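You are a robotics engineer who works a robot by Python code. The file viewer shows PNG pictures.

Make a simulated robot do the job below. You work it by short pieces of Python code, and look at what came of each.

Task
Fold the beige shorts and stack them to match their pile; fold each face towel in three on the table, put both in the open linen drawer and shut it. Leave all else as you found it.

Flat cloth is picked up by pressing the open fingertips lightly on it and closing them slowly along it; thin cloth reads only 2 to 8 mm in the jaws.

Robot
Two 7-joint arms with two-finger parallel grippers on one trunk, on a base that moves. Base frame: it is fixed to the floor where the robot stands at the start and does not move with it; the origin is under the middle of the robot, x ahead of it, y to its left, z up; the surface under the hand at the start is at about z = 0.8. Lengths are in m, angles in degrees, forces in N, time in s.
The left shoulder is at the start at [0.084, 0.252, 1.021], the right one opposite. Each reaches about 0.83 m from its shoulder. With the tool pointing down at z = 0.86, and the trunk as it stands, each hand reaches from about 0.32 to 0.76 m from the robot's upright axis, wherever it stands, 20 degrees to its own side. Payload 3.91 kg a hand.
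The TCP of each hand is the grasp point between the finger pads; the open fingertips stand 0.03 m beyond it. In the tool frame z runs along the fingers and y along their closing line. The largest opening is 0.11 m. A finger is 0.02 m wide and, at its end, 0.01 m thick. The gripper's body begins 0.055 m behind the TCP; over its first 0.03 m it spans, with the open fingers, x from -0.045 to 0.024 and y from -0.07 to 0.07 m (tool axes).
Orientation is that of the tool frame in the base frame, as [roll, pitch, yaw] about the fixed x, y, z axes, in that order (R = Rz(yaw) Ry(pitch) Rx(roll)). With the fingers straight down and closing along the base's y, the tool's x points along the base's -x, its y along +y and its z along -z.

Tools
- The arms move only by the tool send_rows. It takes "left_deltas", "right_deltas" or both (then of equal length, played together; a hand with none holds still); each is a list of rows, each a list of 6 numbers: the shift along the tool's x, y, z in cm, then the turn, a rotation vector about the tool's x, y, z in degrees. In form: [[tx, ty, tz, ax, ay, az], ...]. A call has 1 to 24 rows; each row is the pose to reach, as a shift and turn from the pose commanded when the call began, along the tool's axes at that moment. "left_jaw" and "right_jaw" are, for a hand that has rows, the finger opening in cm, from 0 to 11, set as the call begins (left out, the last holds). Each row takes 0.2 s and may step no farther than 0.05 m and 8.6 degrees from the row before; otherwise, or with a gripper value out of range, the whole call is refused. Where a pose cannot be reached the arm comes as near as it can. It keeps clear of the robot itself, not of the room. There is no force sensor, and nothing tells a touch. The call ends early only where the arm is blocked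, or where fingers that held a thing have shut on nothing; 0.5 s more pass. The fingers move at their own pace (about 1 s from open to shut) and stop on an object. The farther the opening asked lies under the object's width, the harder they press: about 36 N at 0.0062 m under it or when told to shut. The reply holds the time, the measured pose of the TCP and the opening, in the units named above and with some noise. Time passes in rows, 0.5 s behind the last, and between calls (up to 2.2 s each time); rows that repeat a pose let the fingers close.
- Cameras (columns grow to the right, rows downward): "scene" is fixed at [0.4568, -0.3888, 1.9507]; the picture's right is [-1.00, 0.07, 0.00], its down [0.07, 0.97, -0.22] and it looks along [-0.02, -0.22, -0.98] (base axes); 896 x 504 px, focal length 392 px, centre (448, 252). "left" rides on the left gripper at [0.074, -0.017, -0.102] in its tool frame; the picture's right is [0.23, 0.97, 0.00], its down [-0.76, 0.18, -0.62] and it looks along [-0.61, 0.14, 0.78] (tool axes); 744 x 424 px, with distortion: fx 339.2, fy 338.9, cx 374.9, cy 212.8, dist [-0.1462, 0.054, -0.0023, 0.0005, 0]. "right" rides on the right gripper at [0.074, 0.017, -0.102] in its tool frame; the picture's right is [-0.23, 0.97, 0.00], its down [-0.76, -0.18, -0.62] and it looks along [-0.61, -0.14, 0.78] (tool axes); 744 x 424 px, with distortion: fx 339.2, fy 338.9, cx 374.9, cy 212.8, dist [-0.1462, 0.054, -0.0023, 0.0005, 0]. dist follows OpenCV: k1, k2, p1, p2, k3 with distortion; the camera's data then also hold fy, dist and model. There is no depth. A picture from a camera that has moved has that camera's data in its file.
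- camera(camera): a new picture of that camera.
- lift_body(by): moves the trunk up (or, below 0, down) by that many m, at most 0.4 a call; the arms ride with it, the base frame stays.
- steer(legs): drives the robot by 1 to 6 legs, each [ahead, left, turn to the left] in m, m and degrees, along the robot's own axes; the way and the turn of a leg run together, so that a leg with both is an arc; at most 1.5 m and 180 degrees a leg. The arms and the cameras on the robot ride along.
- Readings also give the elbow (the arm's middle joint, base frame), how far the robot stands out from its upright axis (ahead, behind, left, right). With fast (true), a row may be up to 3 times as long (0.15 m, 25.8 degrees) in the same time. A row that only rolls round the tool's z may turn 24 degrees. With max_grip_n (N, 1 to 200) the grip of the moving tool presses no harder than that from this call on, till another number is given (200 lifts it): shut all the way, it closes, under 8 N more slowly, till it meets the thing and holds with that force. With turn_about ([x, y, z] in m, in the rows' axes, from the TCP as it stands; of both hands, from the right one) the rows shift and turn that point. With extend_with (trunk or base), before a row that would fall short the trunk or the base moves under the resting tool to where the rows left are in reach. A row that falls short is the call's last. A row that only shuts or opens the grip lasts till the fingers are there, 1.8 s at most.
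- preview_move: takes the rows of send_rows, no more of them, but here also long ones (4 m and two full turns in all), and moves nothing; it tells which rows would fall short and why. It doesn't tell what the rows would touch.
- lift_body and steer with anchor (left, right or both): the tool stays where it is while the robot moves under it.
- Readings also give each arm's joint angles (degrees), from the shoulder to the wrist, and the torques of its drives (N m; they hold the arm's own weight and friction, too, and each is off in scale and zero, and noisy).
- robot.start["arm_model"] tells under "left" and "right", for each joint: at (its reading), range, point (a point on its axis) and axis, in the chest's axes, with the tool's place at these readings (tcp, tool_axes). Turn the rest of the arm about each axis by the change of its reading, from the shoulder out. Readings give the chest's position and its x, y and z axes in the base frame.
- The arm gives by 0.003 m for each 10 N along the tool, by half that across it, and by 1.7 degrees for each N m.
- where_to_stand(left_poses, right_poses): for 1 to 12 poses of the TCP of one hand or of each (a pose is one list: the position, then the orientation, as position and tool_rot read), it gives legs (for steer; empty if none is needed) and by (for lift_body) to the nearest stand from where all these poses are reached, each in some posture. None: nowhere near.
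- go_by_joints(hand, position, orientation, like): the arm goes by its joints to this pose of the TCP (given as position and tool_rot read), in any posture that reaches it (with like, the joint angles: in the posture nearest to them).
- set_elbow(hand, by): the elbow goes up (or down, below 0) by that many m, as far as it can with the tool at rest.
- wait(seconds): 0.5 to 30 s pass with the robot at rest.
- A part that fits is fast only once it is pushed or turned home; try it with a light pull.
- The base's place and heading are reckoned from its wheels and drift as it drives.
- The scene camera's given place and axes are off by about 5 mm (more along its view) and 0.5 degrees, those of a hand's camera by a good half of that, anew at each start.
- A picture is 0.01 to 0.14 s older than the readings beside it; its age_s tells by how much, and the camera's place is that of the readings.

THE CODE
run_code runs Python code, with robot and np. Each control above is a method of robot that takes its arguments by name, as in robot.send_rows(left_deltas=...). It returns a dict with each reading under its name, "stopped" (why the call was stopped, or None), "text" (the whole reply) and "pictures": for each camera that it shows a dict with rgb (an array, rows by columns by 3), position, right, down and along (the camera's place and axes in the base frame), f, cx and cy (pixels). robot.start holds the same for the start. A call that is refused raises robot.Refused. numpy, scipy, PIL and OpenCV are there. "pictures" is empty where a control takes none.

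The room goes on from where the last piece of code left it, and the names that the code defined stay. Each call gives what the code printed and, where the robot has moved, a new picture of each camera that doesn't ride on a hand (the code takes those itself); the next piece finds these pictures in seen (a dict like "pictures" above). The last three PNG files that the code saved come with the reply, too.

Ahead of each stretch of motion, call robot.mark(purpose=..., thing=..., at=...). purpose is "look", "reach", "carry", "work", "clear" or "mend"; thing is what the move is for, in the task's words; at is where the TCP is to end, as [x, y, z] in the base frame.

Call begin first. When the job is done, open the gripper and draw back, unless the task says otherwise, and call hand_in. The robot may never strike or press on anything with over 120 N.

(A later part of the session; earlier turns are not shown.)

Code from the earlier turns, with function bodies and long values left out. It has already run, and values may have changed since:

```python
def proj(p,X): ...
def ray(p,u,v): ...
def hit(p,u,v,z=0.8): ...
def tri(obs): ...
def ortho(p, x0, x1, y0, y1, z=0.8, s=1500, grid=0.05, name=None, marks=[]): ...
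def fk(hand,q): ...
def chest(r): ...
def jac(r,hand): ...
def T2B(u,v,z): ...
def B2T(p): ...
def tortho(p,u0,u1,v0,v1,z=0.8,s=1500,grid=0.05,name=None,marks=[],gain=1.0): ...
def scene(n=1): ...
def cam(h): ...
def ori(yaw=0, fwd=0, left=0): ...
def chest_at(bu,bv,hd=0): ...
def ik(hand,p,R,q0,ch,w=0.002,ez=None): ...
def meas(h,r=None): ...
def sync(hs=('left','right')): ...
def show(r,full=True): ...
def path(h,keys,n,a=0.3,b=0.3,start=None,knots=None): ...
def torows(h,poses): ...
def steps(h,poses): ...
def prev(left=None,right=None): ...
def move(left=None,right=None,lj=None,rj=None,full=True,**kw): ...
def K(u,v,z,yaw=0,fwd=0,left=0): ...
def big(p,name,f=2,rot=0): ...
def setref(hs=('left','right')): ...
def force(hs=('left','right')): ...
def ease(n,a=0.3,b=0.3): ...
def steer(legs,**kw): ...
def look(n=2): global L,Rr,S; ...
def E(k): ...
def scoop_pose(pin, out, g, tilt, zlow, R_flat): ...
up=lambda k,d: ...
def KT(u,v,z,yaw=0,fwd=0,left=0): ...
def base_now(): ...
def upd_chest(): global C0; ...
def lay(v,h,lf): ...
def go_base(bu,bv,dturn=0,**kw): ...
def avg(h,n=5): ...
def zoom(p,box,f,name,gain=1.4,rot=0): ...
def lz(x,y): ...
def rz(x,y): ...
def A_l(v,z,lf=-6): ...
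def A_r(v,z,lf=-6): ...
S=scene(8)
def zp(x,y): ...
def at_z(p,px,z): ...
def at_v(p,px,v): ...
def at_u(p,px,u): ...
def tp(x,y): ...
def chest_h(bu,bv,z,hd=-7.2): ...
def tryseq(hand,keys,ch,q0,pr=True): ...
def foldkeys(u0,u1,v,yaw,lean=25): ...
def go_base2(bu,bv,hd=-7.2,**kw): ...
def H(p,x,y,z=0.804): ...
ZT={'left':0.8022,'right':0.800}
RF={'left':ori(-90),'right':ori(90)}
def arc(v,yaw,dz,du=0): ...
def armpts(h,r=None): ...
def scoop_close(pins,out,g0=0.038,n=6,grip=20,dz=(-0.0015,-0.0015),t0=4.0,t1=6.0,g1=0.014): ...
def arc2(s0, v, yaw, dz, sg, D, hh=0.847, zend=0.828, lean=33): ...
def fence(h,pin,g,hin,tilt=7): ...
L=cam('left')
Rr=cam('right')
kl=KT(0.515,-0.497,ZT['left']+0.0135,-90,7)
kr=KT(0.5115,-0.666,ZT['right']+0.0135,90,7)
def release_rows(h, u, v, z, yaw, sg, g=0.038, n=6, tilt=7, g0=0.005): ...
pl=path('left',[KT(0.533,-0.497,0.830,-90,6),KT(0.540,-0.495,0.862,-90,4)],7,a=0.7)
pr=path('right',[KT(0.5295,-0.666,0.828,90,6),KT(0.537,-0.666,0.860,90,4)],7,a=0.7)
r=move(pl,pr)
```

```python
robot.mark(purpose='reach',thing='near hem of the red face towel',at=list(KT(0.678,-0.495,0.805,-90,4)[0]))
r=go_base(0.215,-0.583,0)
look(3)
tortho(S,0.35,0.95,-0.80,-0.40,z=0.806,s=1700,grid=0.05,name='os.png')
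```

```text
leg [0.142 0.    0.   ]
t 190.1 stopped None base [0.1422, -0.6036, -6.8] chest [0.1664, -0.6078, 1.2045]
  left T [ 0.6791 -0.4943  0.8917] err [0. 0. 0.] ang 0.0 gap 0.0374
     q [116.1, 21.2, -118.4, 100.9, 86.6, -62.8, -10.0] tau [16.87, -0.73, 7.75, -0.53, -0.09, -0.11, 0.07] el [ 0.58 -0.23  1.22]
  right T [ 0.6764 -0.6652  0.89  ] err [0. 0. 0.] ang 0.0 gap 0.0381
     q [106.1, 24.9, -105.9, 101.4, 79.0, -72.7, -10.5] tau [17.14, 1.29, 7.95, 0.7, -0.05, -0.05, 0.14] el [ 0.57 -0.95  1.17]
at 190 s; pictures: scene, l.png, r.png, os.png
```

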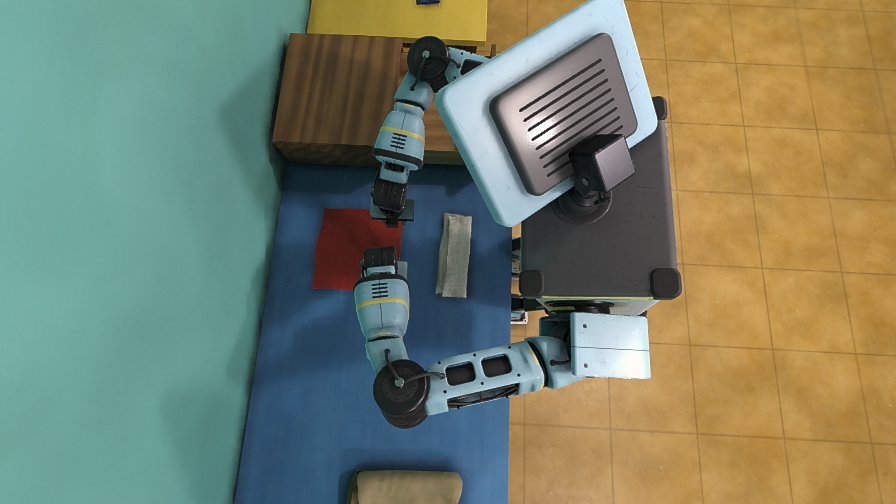

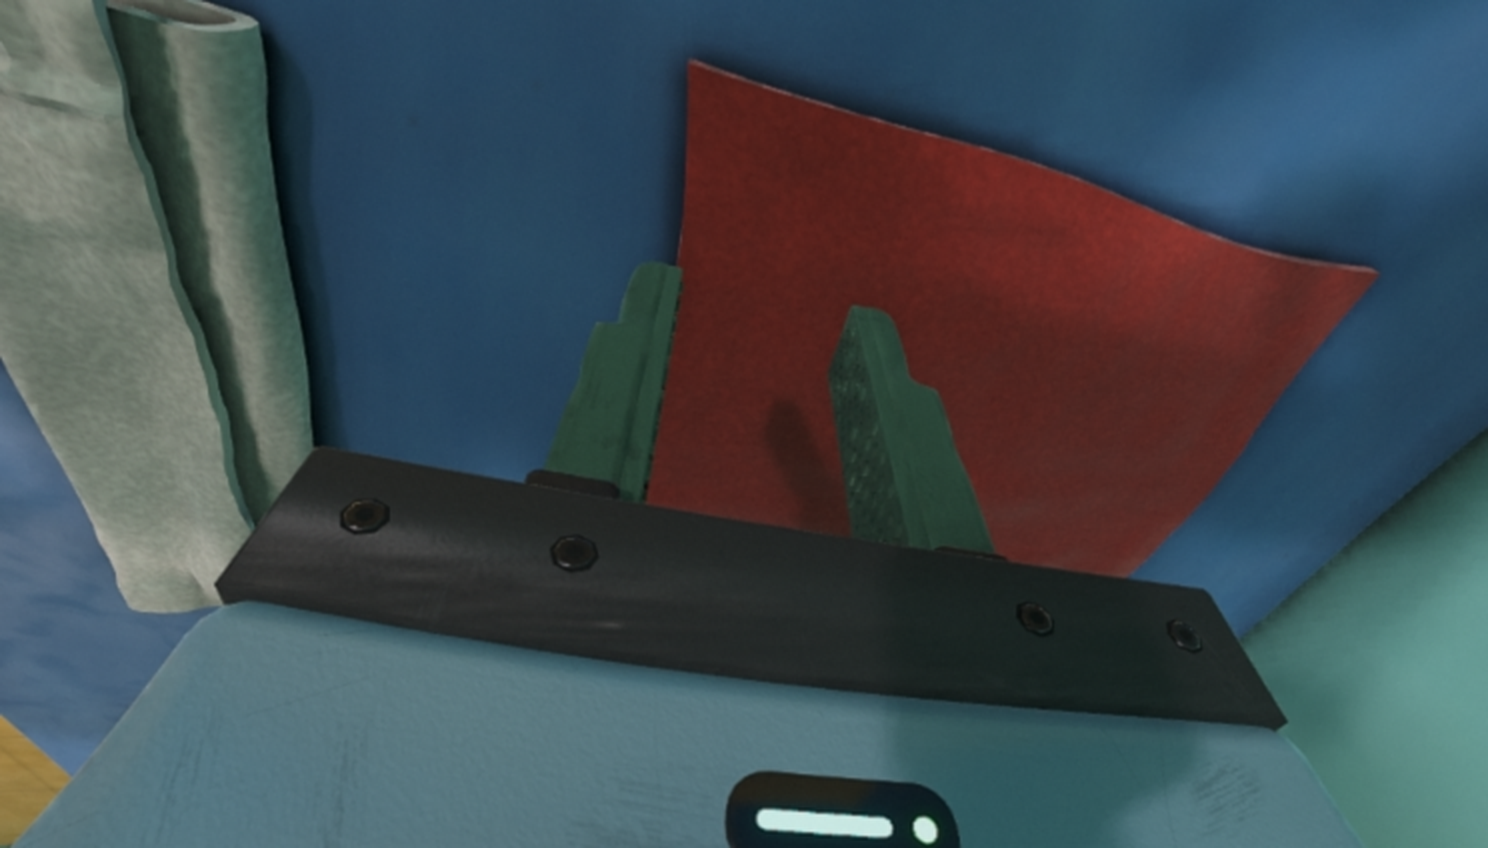

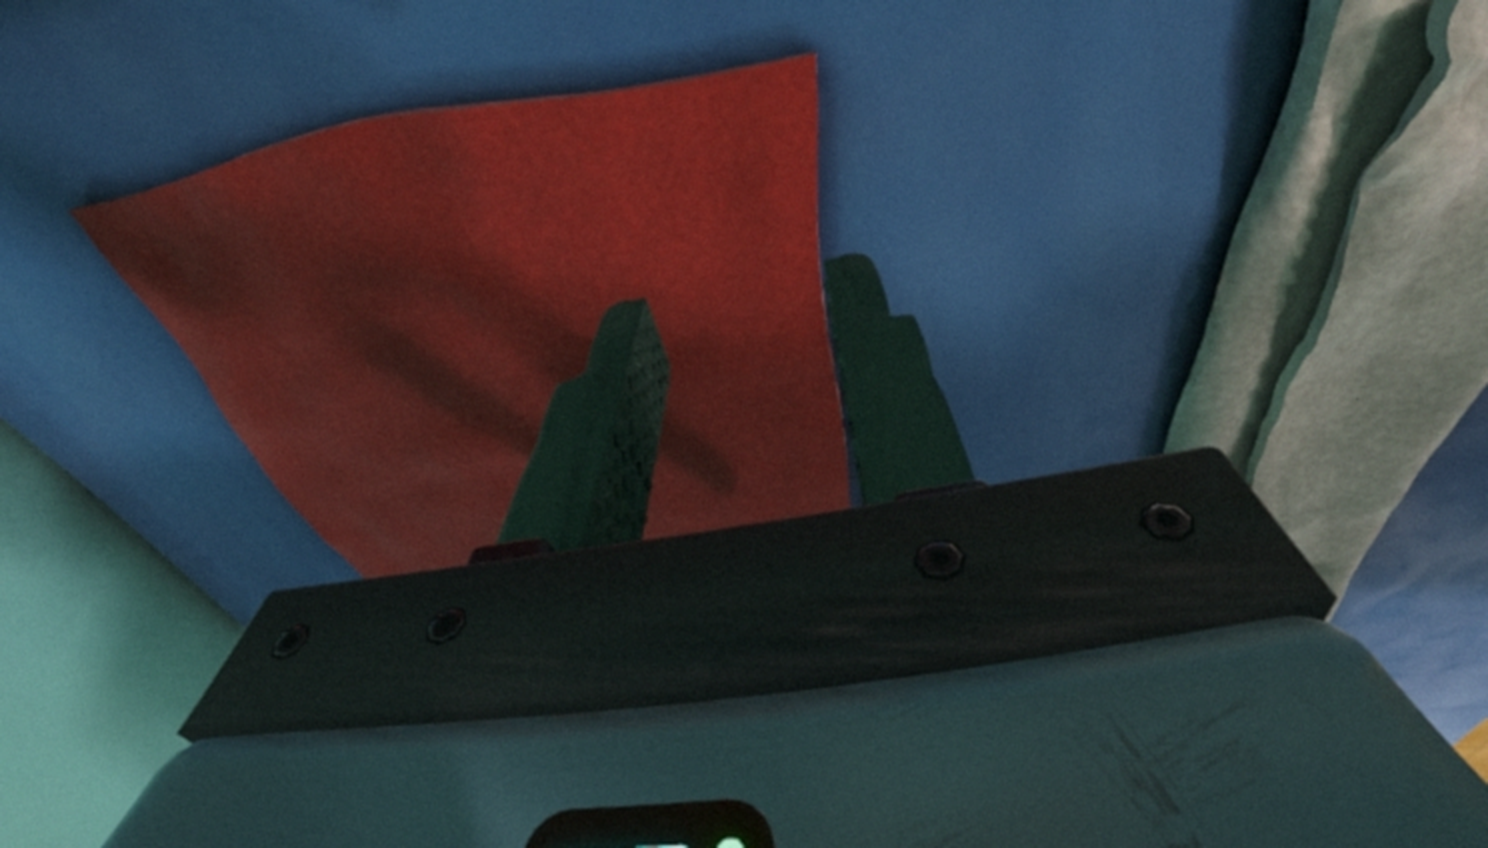

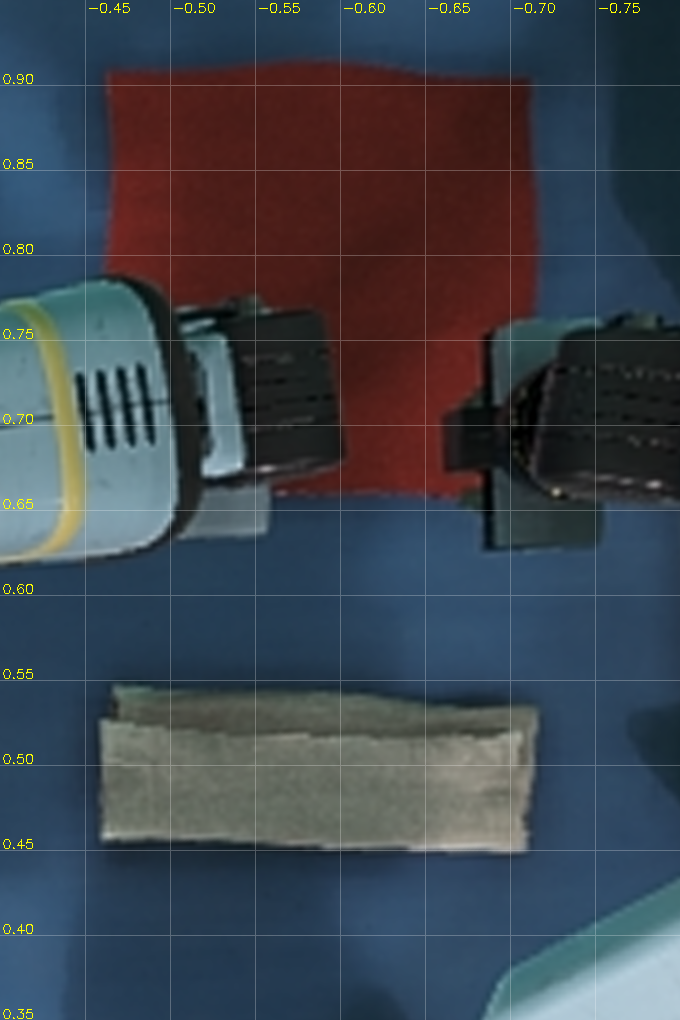

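```python
eL=[H(L,x,y,0.8055) for x,y in [(690,62),(686,150),(682,230),(677,270)]]; eR=[H(Rr,x,y,0.8033) for x,y in [(817,54),(818,150),(819,230),(826,320)]]
print('L',eL,'far',H(L,1378,272,0.8055)); print('R',eR,'far',H(Rr,73,211,0.8033))
uL=np.interp(0.495,[-e[1] for e in eL],[e[0] for e in eL])-0.0024; uR=np.interp(-0.667,[e[1] for e in eR],[e[0] for e in eR])-0.0006
print(uL,uR)
pinL=(uL+0.0345,-0.495); pinR=(uR+0.0345,-0.667)
def down(pins,out,n=7):
    ps={}
    for h,pin in pins.items():
        ps[h]=path(h,[scoop_pose(pin,out,0.038,4.0,ZT[h]+0.012,RF[h]),scoop_pose(pin,out,0.038,4.0,ZT[h]-0.0012,RF[h])],n,b=0.5)
    if prev(ps['left'],ps['right']): return move(ps['left'],ps['right'])
setref(); r=down({'left':pinL,'right':pinR},(-1,0)); force()
L=cam('left');Rr=cam('right');big(L,'l.png');big(Rr,'r.png')
```

```text
L [array([ 0.6606, -0.4549,  0.8055]), array([ 0.6637, -0.4774,  0.8055]), array([ 0.6667, -0.5005,  0.8055]), array([ 0.6675, -0.5134,  0.8055])] far [ 0.9078 -0.4615  0.8055]
R [array([ 0.6543, -0.7066,  0.8033]), array([ 0.6585, -0.6824,  0.8033]), array([ 0.6623, -0.6594,  0.8033]), array([ 0.6653, -0.6291,  0.8033])] far [ 0.902  -0.7212  0.8033]
0.6635857142857143 0.6604443478260869
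left max step [0.014 0.11 ]
right max step [0.014 0.068]
every row is in reach
t 191.6 stopped None base [0.1425, -0.6036, -6.8] chest [0.1665, -0.6078, 1.2047]
  left T [ 0.678  -0.4954  0.835 ] err [ 0.9 -0.5  2.3] ang 0.4 gap 0.0374
     q [109.4, 19.3, -120.3, 96.5, 81.2, -59.4, -9.2] tau [14.05, -1.85, 5.83, 0.17, 0.02, 0.15, -0.06] el [ 0.58 -0.24  1.18]
  right T [ 0.6744 -0.6671  0.8321] err [ 0.5 -0.2  1.6] ang 0.2 gap 0.0381
     q [100.1, 23.5, -108.3, 97.3, 73.4, -68.6, -10.6] tau [14.37, 0.11, 6.18, 0.84, 0.04, 0.22, 0.06] el [ 0.57 -0.94  1.14]
force on tool {'left': array([0.5, 1.6, 6.9]), 'right': array([ 0.1, -2. ,  6.8])}
at 192 s; pictures: scene, l.png, r.png
```

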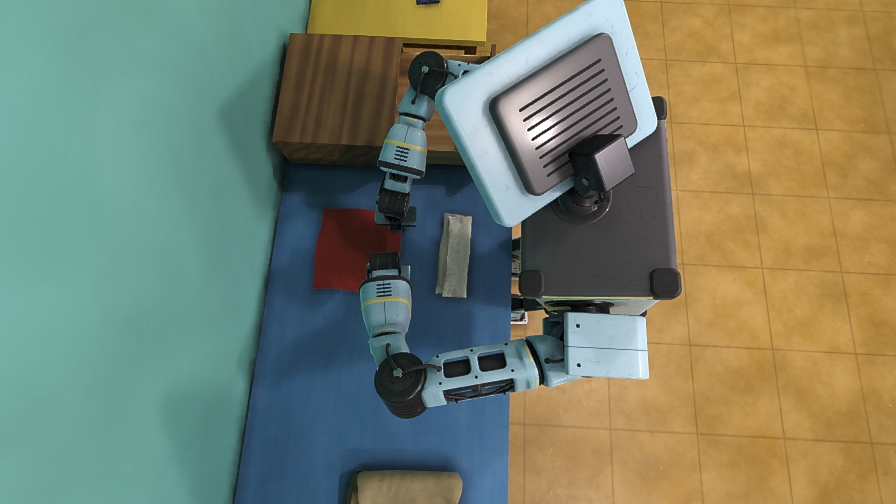

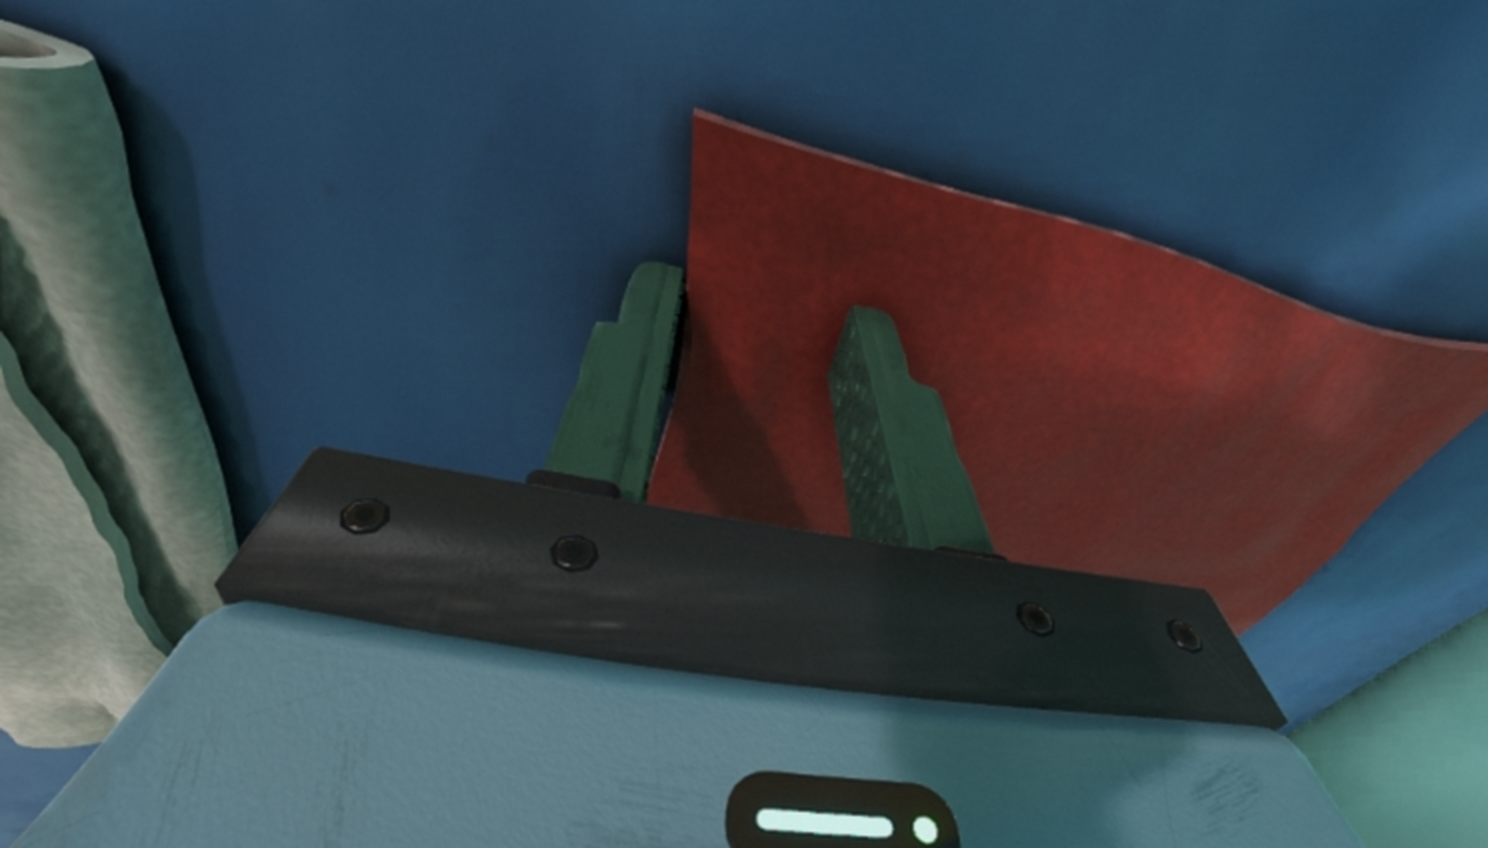

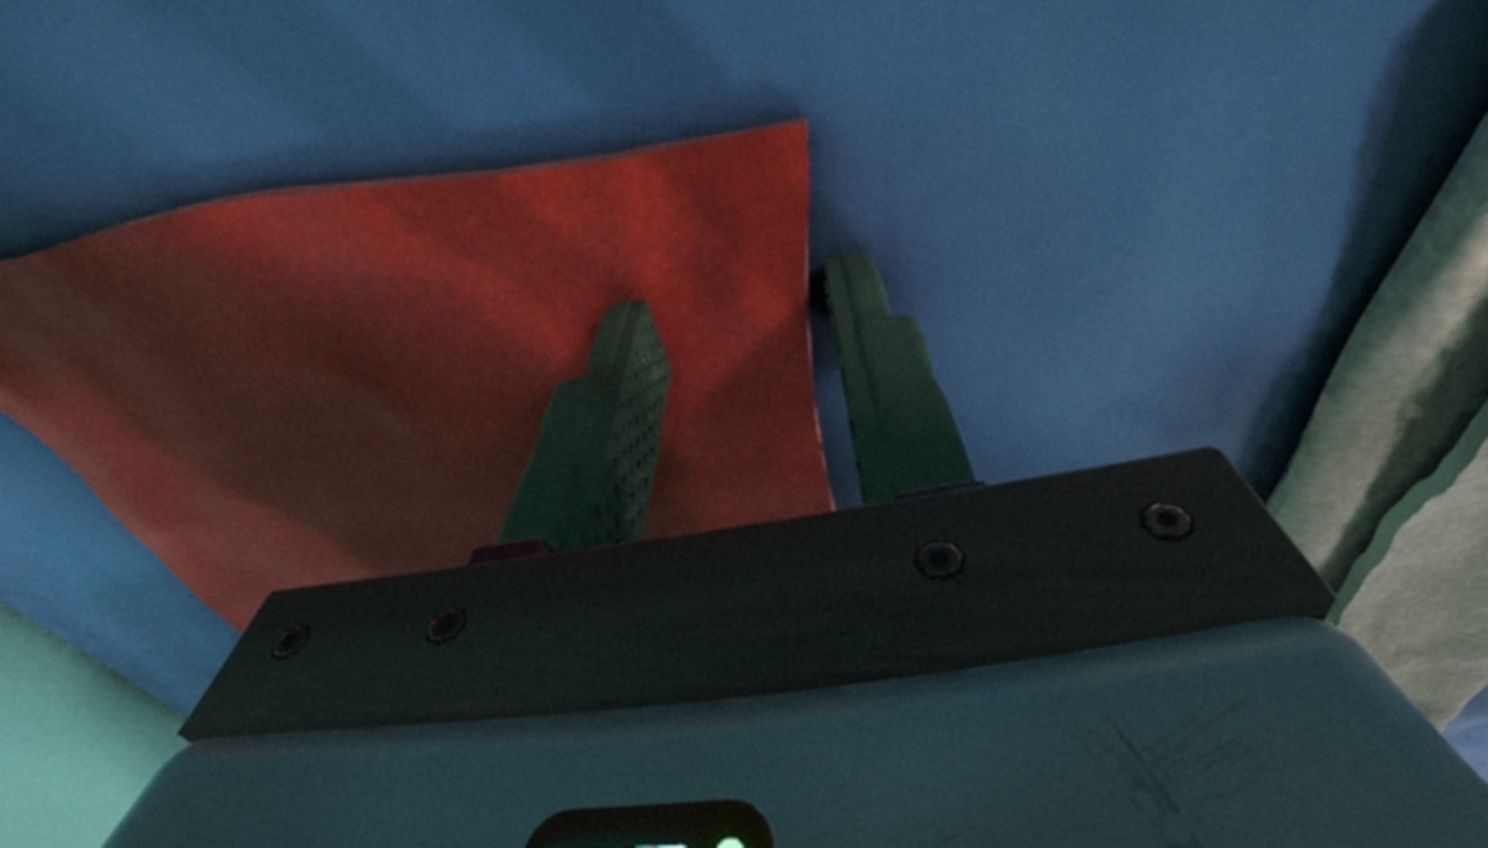

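```python
robot.mark(purpose='work',thing='near third of the red face towel',at=list(KT(0.695,-0.495,0.822,-90,-30)[0]))
r=scoop_close({'left':pinL,'right':pinR},(-1,0),dz=(-0.0002,-0.0006),t0=3.0,t1=5.0,grip=16); force()
look(3)
tortho(S,0.5,0.95,-0.80,-0.40,z=0.804,s=2000,grid=0.05,name='os.png')
```

```text
t 193.7 stopped None base [0.1424, -0.6036, -6.8] chest [0.1667, -0.6078, 1.2043]
  left T [ 0.6888 -0.4956  0.8349] err [ 0.3 -0.6  0.9] ang 0.3 gap 0.0054
     q [110.1, 18.6, -121.2, 95.0, 81.3, -58.1, -10.2] tau [15.92, -1.48, 6.7, -0.73, -0.18, -0.17, -0.03] el [ 0.58 -0.25  1.18]
  right T [ 0.6864 -0.6661  0.8328] err [1.1 0.7 1.4] ang 0.3 gap 0.0051
     q [101.0, 22.7, -109.1, 95.6, 73.4, -67.6, -11.3] tau [15.25, 0.65, 5.39, 1.0, 0.15, -0.16, 0.13] el [ 0.57 -0.94  1.14]
force on tool {'left': array([-0.5,  0.2,  3.1]), 'right': array([1.1, 0.1, 4.8])}
at 194 s; pictures: scene, l.png, r.png, os.png
```

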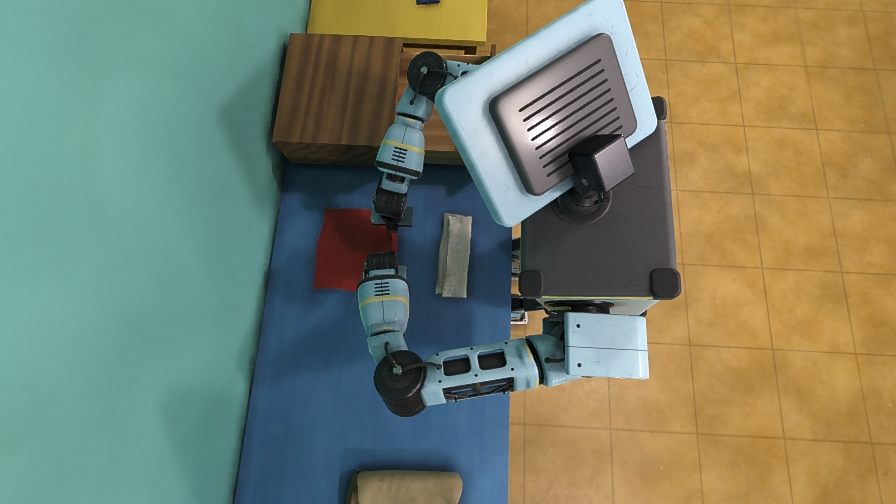

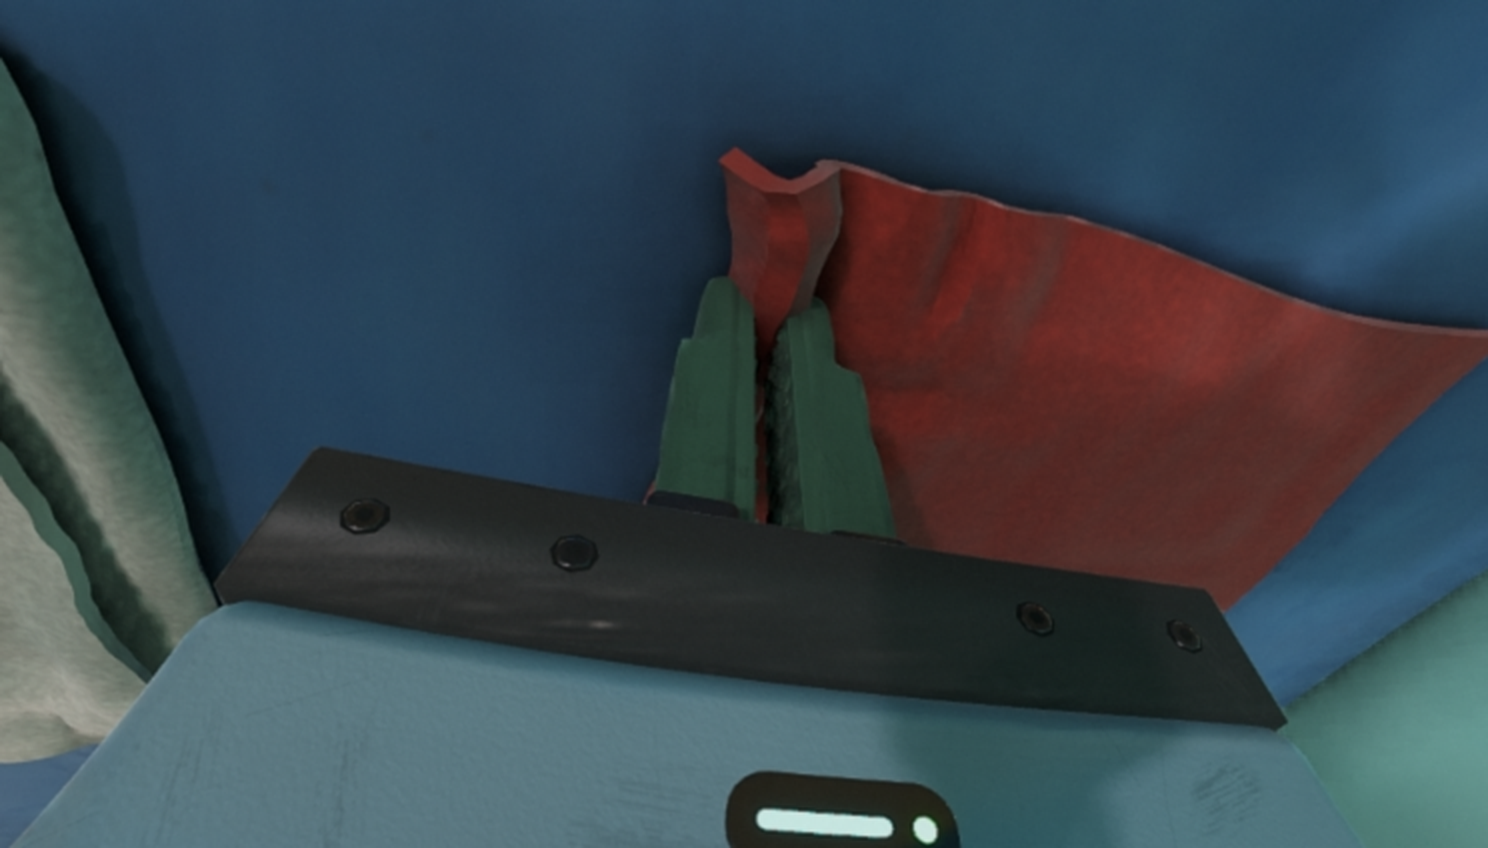

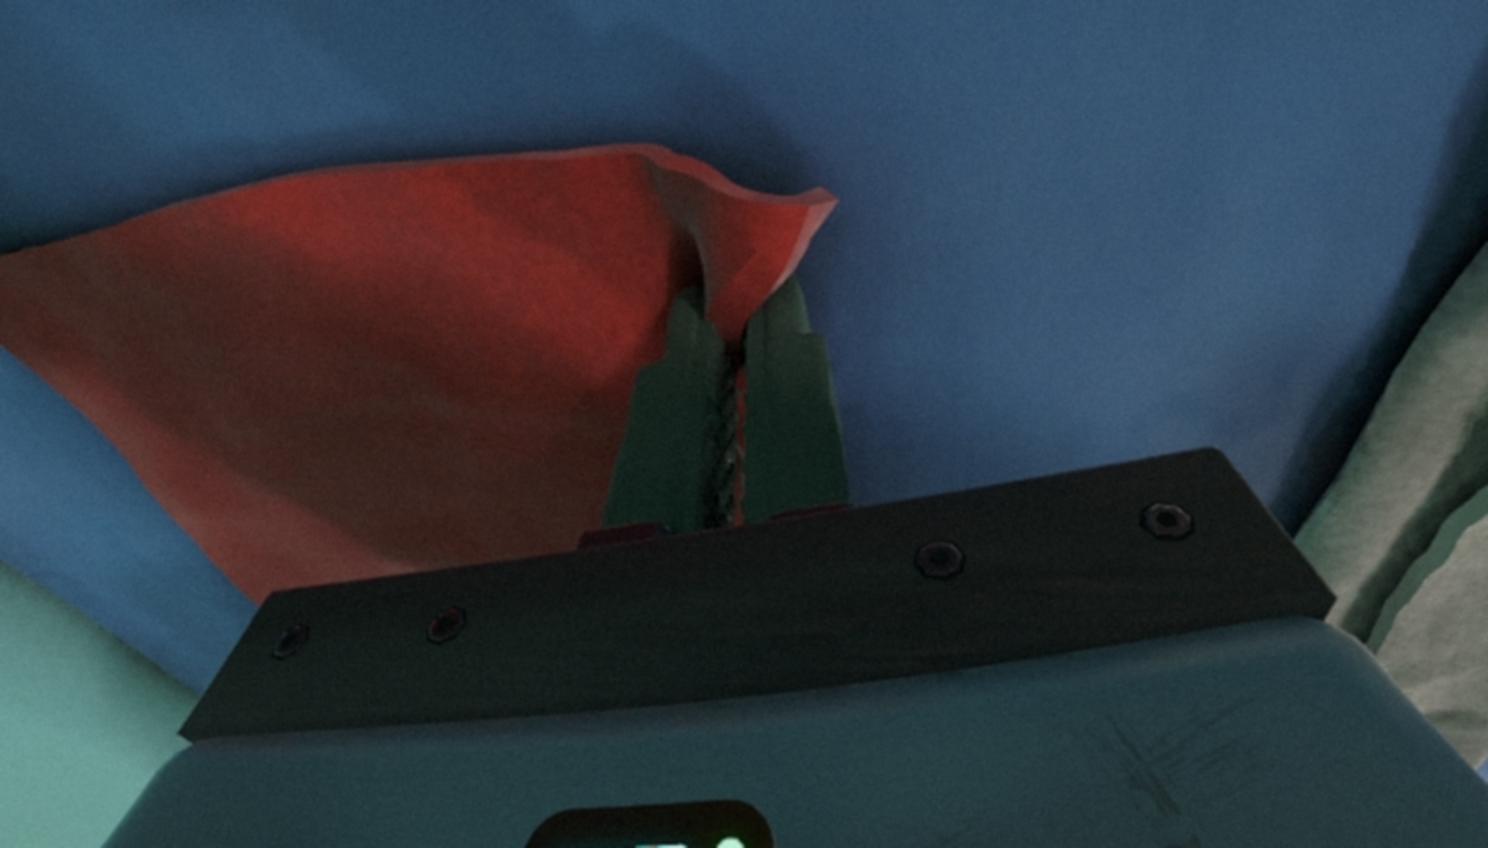

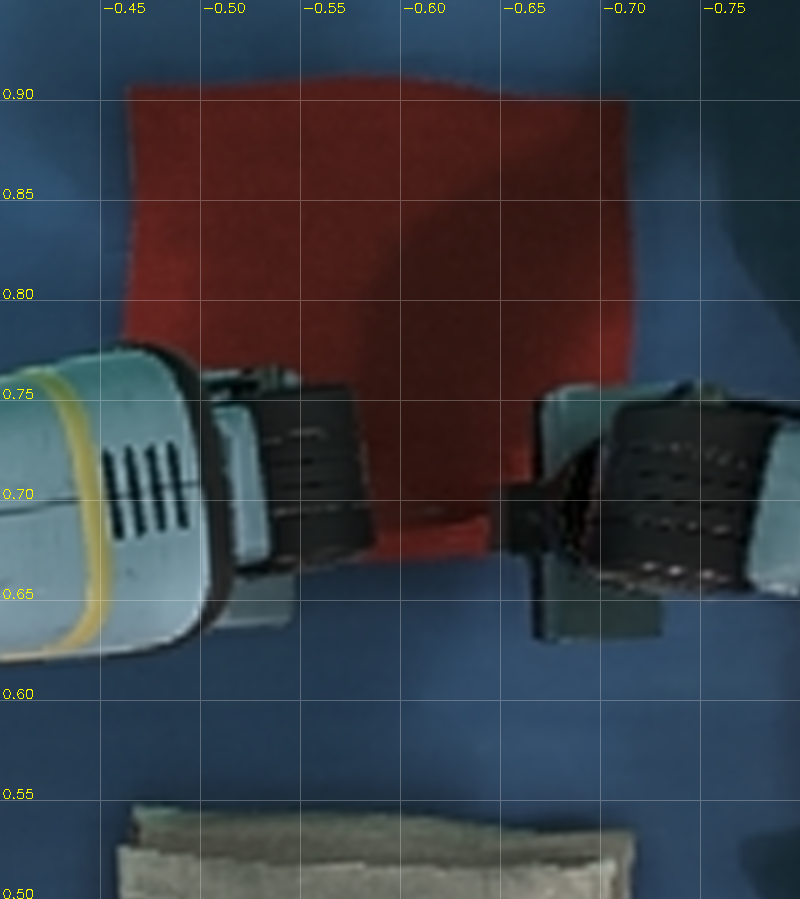

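```python
def pullfold(s0,s1,v,yaw,dz,D):
    return [KT(s0-0.015,v,0.810+dz,yaw,5),KT(s1+0.012,v,0.811+dz,yaw,5),KT(s1,v,0.814+dz,yaw,4)]+arc2(s1+0.002,v,yaw,dz,1,D,hh=0.860,zend=0.823,lean=32)
pl=path('left',pullfold(0.691,0.606,-0.496,-90,0.001,0.089),22,a=0.2,b=0.25); pr=path('right',pullfold(0.688,0.603,-0.667,90,-0.001,0.089),22,a=0.2,b=0.25)
print(np.array([B2T(p[0]+0.03*p[1][:,2]) for p in pl])[:,[0,2]].round(3).T)
if prev(pl,pr): r=move(pl,pr)
look(3)
tortho(S,0.5,0.95,-0.80,-0.40,z=0.806,s=2000,grid=0.05,name='os.png')
```

```text
[[0.689 0.683 0.673 0.658 0.638 0.619 0.606 0.614 0.624 0.631 0.638 0.645
  0.652 0.66  0.668 0.675 0.682 0.688 0.692 0.695 0.696 0.697]
 [0.805 0.809 0.811 0.811 0.812 0.812 0.817 0.828 0.838 0.847 0.855 0.86
  0.861 0.861 0.86  0.859 0.854 0.846 0.837 0.83  0.825 0.824]]
left max step [0.019 3.233]
right max step [0.02  3.234]
every row is in reach
t 198.4 stopped None base [0.1424, -0.6036, -6.8] chest [0.1666, -0.6078, 1.2053]
  left T [ 0.7135 -0.4958  0.8498] err [0.6 0.1 0.4] ang 0.2 gap 0.0048
     q [99.1, 6.0, -109.8, 48.7, 117.0, -91.6, -50.9] tau [19.48, -1.78, 5.54, -0.79, 0.18, -0.56, -0.07] el [ 0.59 -0.32  1.13]
  right T [ 0.7103 -0.6667  0.8469] err [ 0.4  0.2 -0.5] ang 0.2 gap 0.0048
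     q [95.0, 7.8, -100.4, 50.2, 108.2, -94.9, -48.1] tau [19.89, 0.76, 5.1, 0.48, 0.3, -0.5, 0.16] el [ 0.58 -0.85  1.11]
at 198 s; pictures: scene, l.png, r.png, os.png
```

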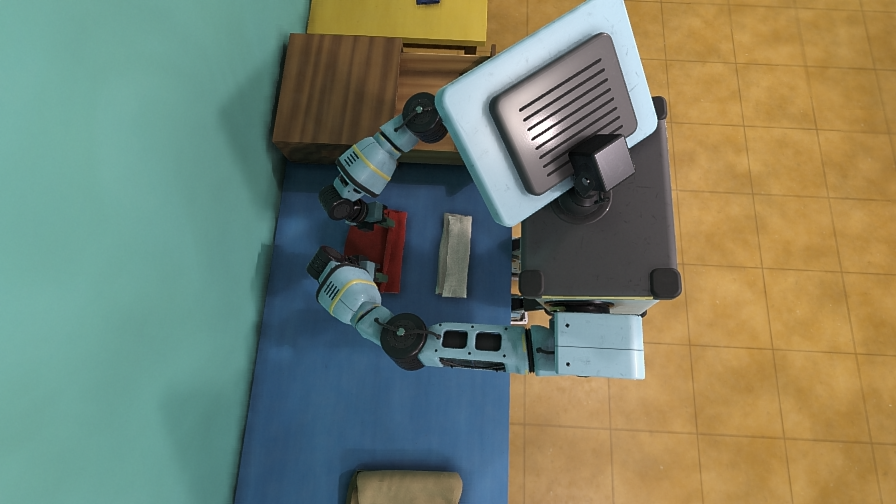

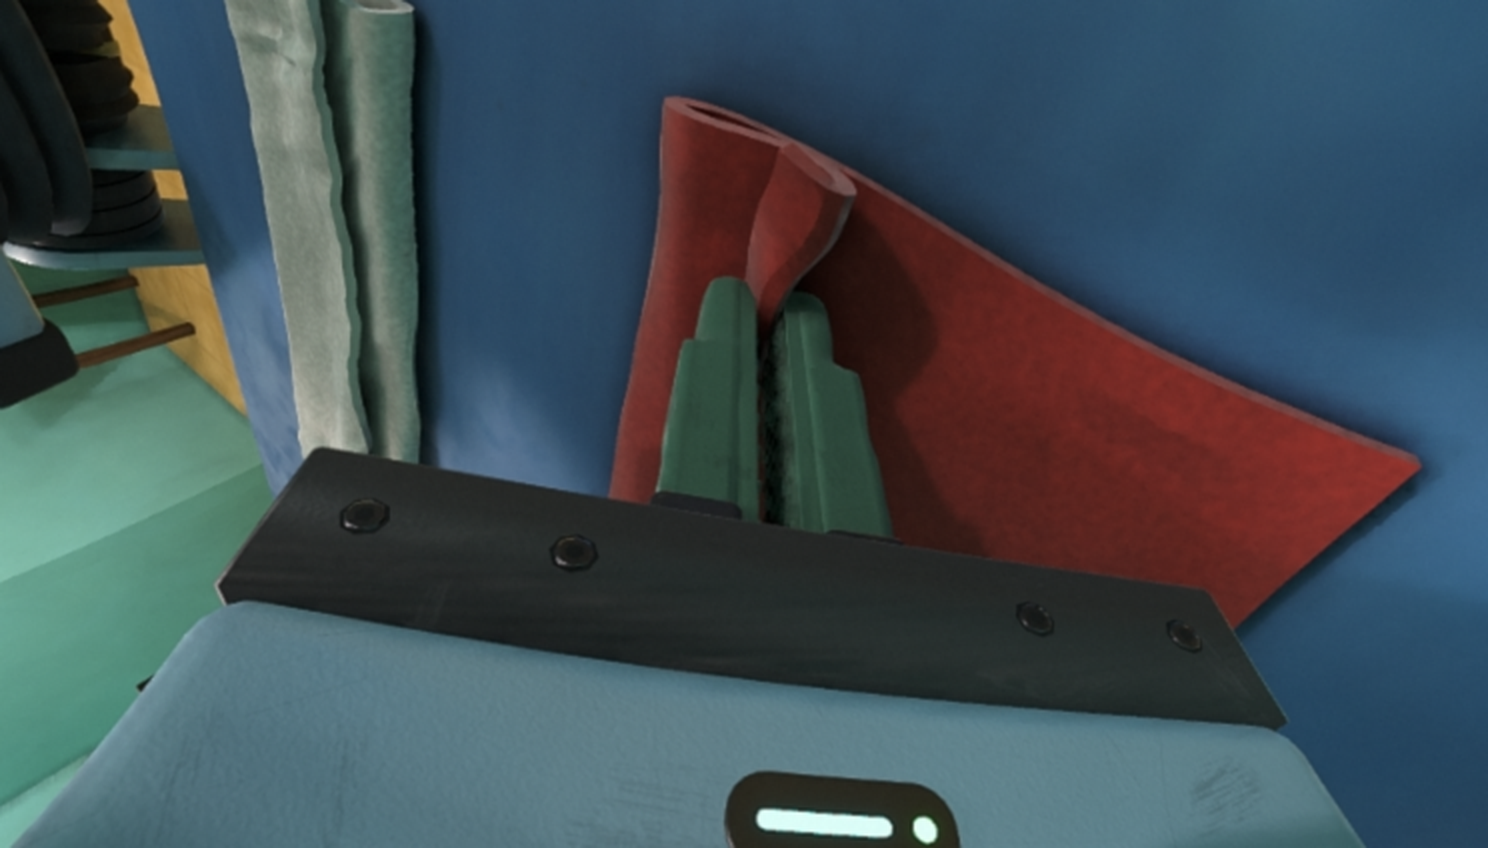

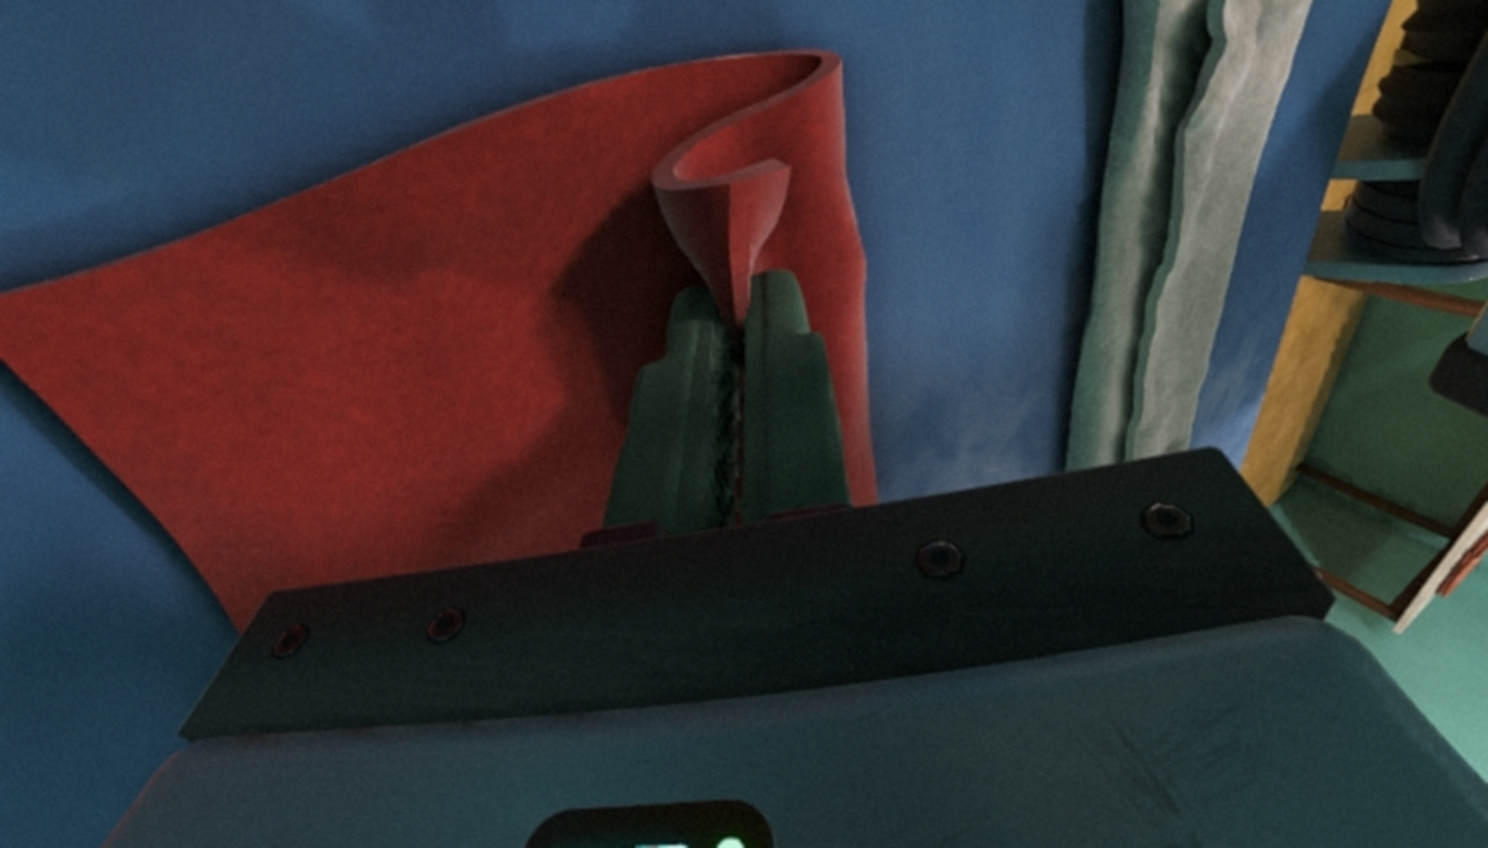

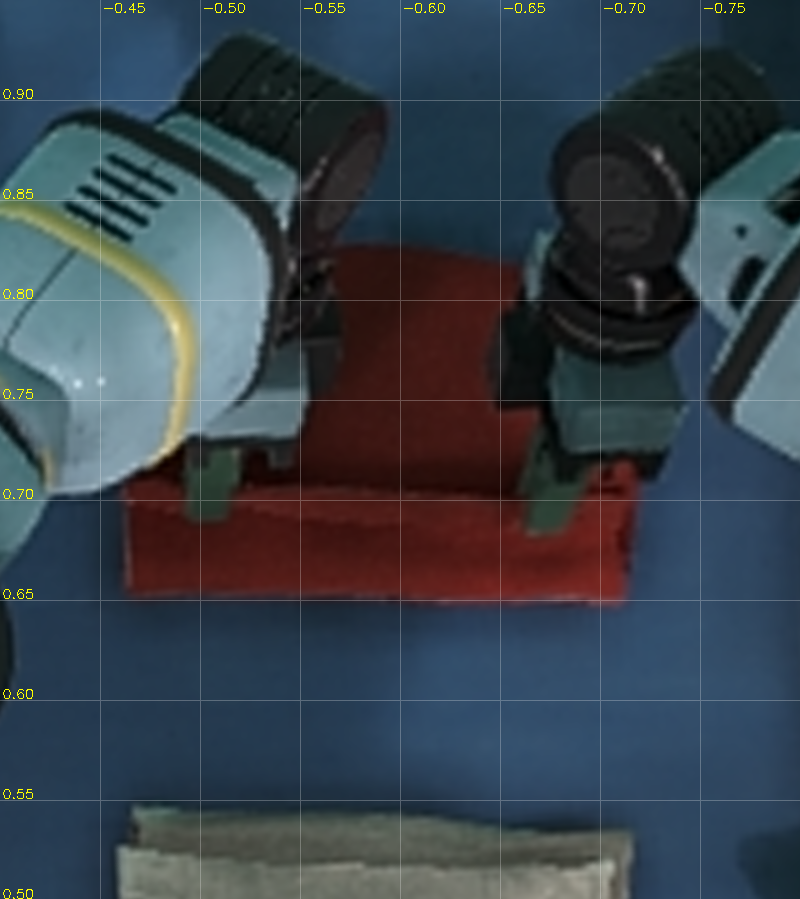

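```python
kl=KT(0.7045,-0.496,ZT['left']+0.0115,-90,3); kr=KT(0.7015,-0.667,ZT['right']+0.011,90,3)
pl=path('left',[kl],6); pr=path('right',[kr],6)
if prev(pl,pr):
    r=move(pl,pr,full=False)
    pinL=(0.821-0.035,-0.501); pinR=(0.816-0.035,-0.673)
    kl2=scoop_pose(pinL,(1,0),0.038,4.0,ZT['left']+0.012,RF['left']); kr2=scoop_pose(pinR,(1,0),0.038,4.0,ZT['right']+0.012,RF['right'])
    robot.mark(purpose='reach',thing='far hem of the red face towel',at=list(kl2[0]))
    a=release_rows('left',0.7045,-0.496,ZT['left']+0.0115,-90,1,n=4,tilt=3); b=release_rows('right',0.7015,-0.667,ZT['right']+0.011,90,1,n=4,tilt=3)
    pl=a+path('left',[KT(0.724,-0.496,0.826,-90,2),KT(0.745,-0.498,0.834,-90,0),KT(0.79,-0.5,0.828,-90,-3),kl2],9,start=a[-1])
    pr=b+path('right',[KT(0.721,-0.667,0.824,90,2),KT(0.742,-0.669,0.832,90,0),KT(0.785,-0.672,0.826,90,-3),kr2],9,start=b[-1])
    if prev(pl,pr): r=move(pl,pr,lj=3.8,rj=3.8,max_grip_n=25); setref()
look(3)
tortho(S,0.5,0.95,-0.80,-0.40,z=0.81,s=2000,grid=0.05,name='os.png')
```

```text
left max step [0.003 8.333]
right max step [0.003 8.333]
every row is in reach
t 200.0 stopped None base [0.1424, -0.6036, -6.8] chest [0.1672, -0.6079, 1.2037]
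  left T [ 0.7033 -0.4966  0.844 ] err [ 0.3 -0.6  0.3] ang 0.2 gap 0.0044
  right T [ 0.7001 -0.6667  0.8412] err [0.2 0.3 0.2] ang 0.2 gap 0.0048
left max step [0.017 1.222]
right max step [0.017 1.241]
every row is in reach
t 203.1 stopped None base [0.1424, -0.6036, -6.8] chest [0.1671, -0.6079, 1.204]
  left T [ 0.8077 -0.5016  0.8464] err [ 0.6 -0.7  0.5] ang 0.1 gap 0.0374
     q [103.2, 4.8, -113.2, 48.5, 104.0, -70.7, -48.3] tau [20.08, -1.12, 5.19, -0.9, -0.03, -0.2, 0.07] el [ 0.59 -0.33  1.15]
  right T [ 0.8022 -0.673   0.843 ] err [ 0.1  0.  -0.7] ang 0.2 gap 0.0377
     q [98.9, 9.4, -102.5, 52.9, 92.9, -74.8, -45.9] tau [21.1, 0.81, 5.69, 0.16, 0.01, 0.0, 0.13] el [ 0.59 -0.86  1.13]
at 203 s; pictures: scene, l.png, r.png, os.png
```

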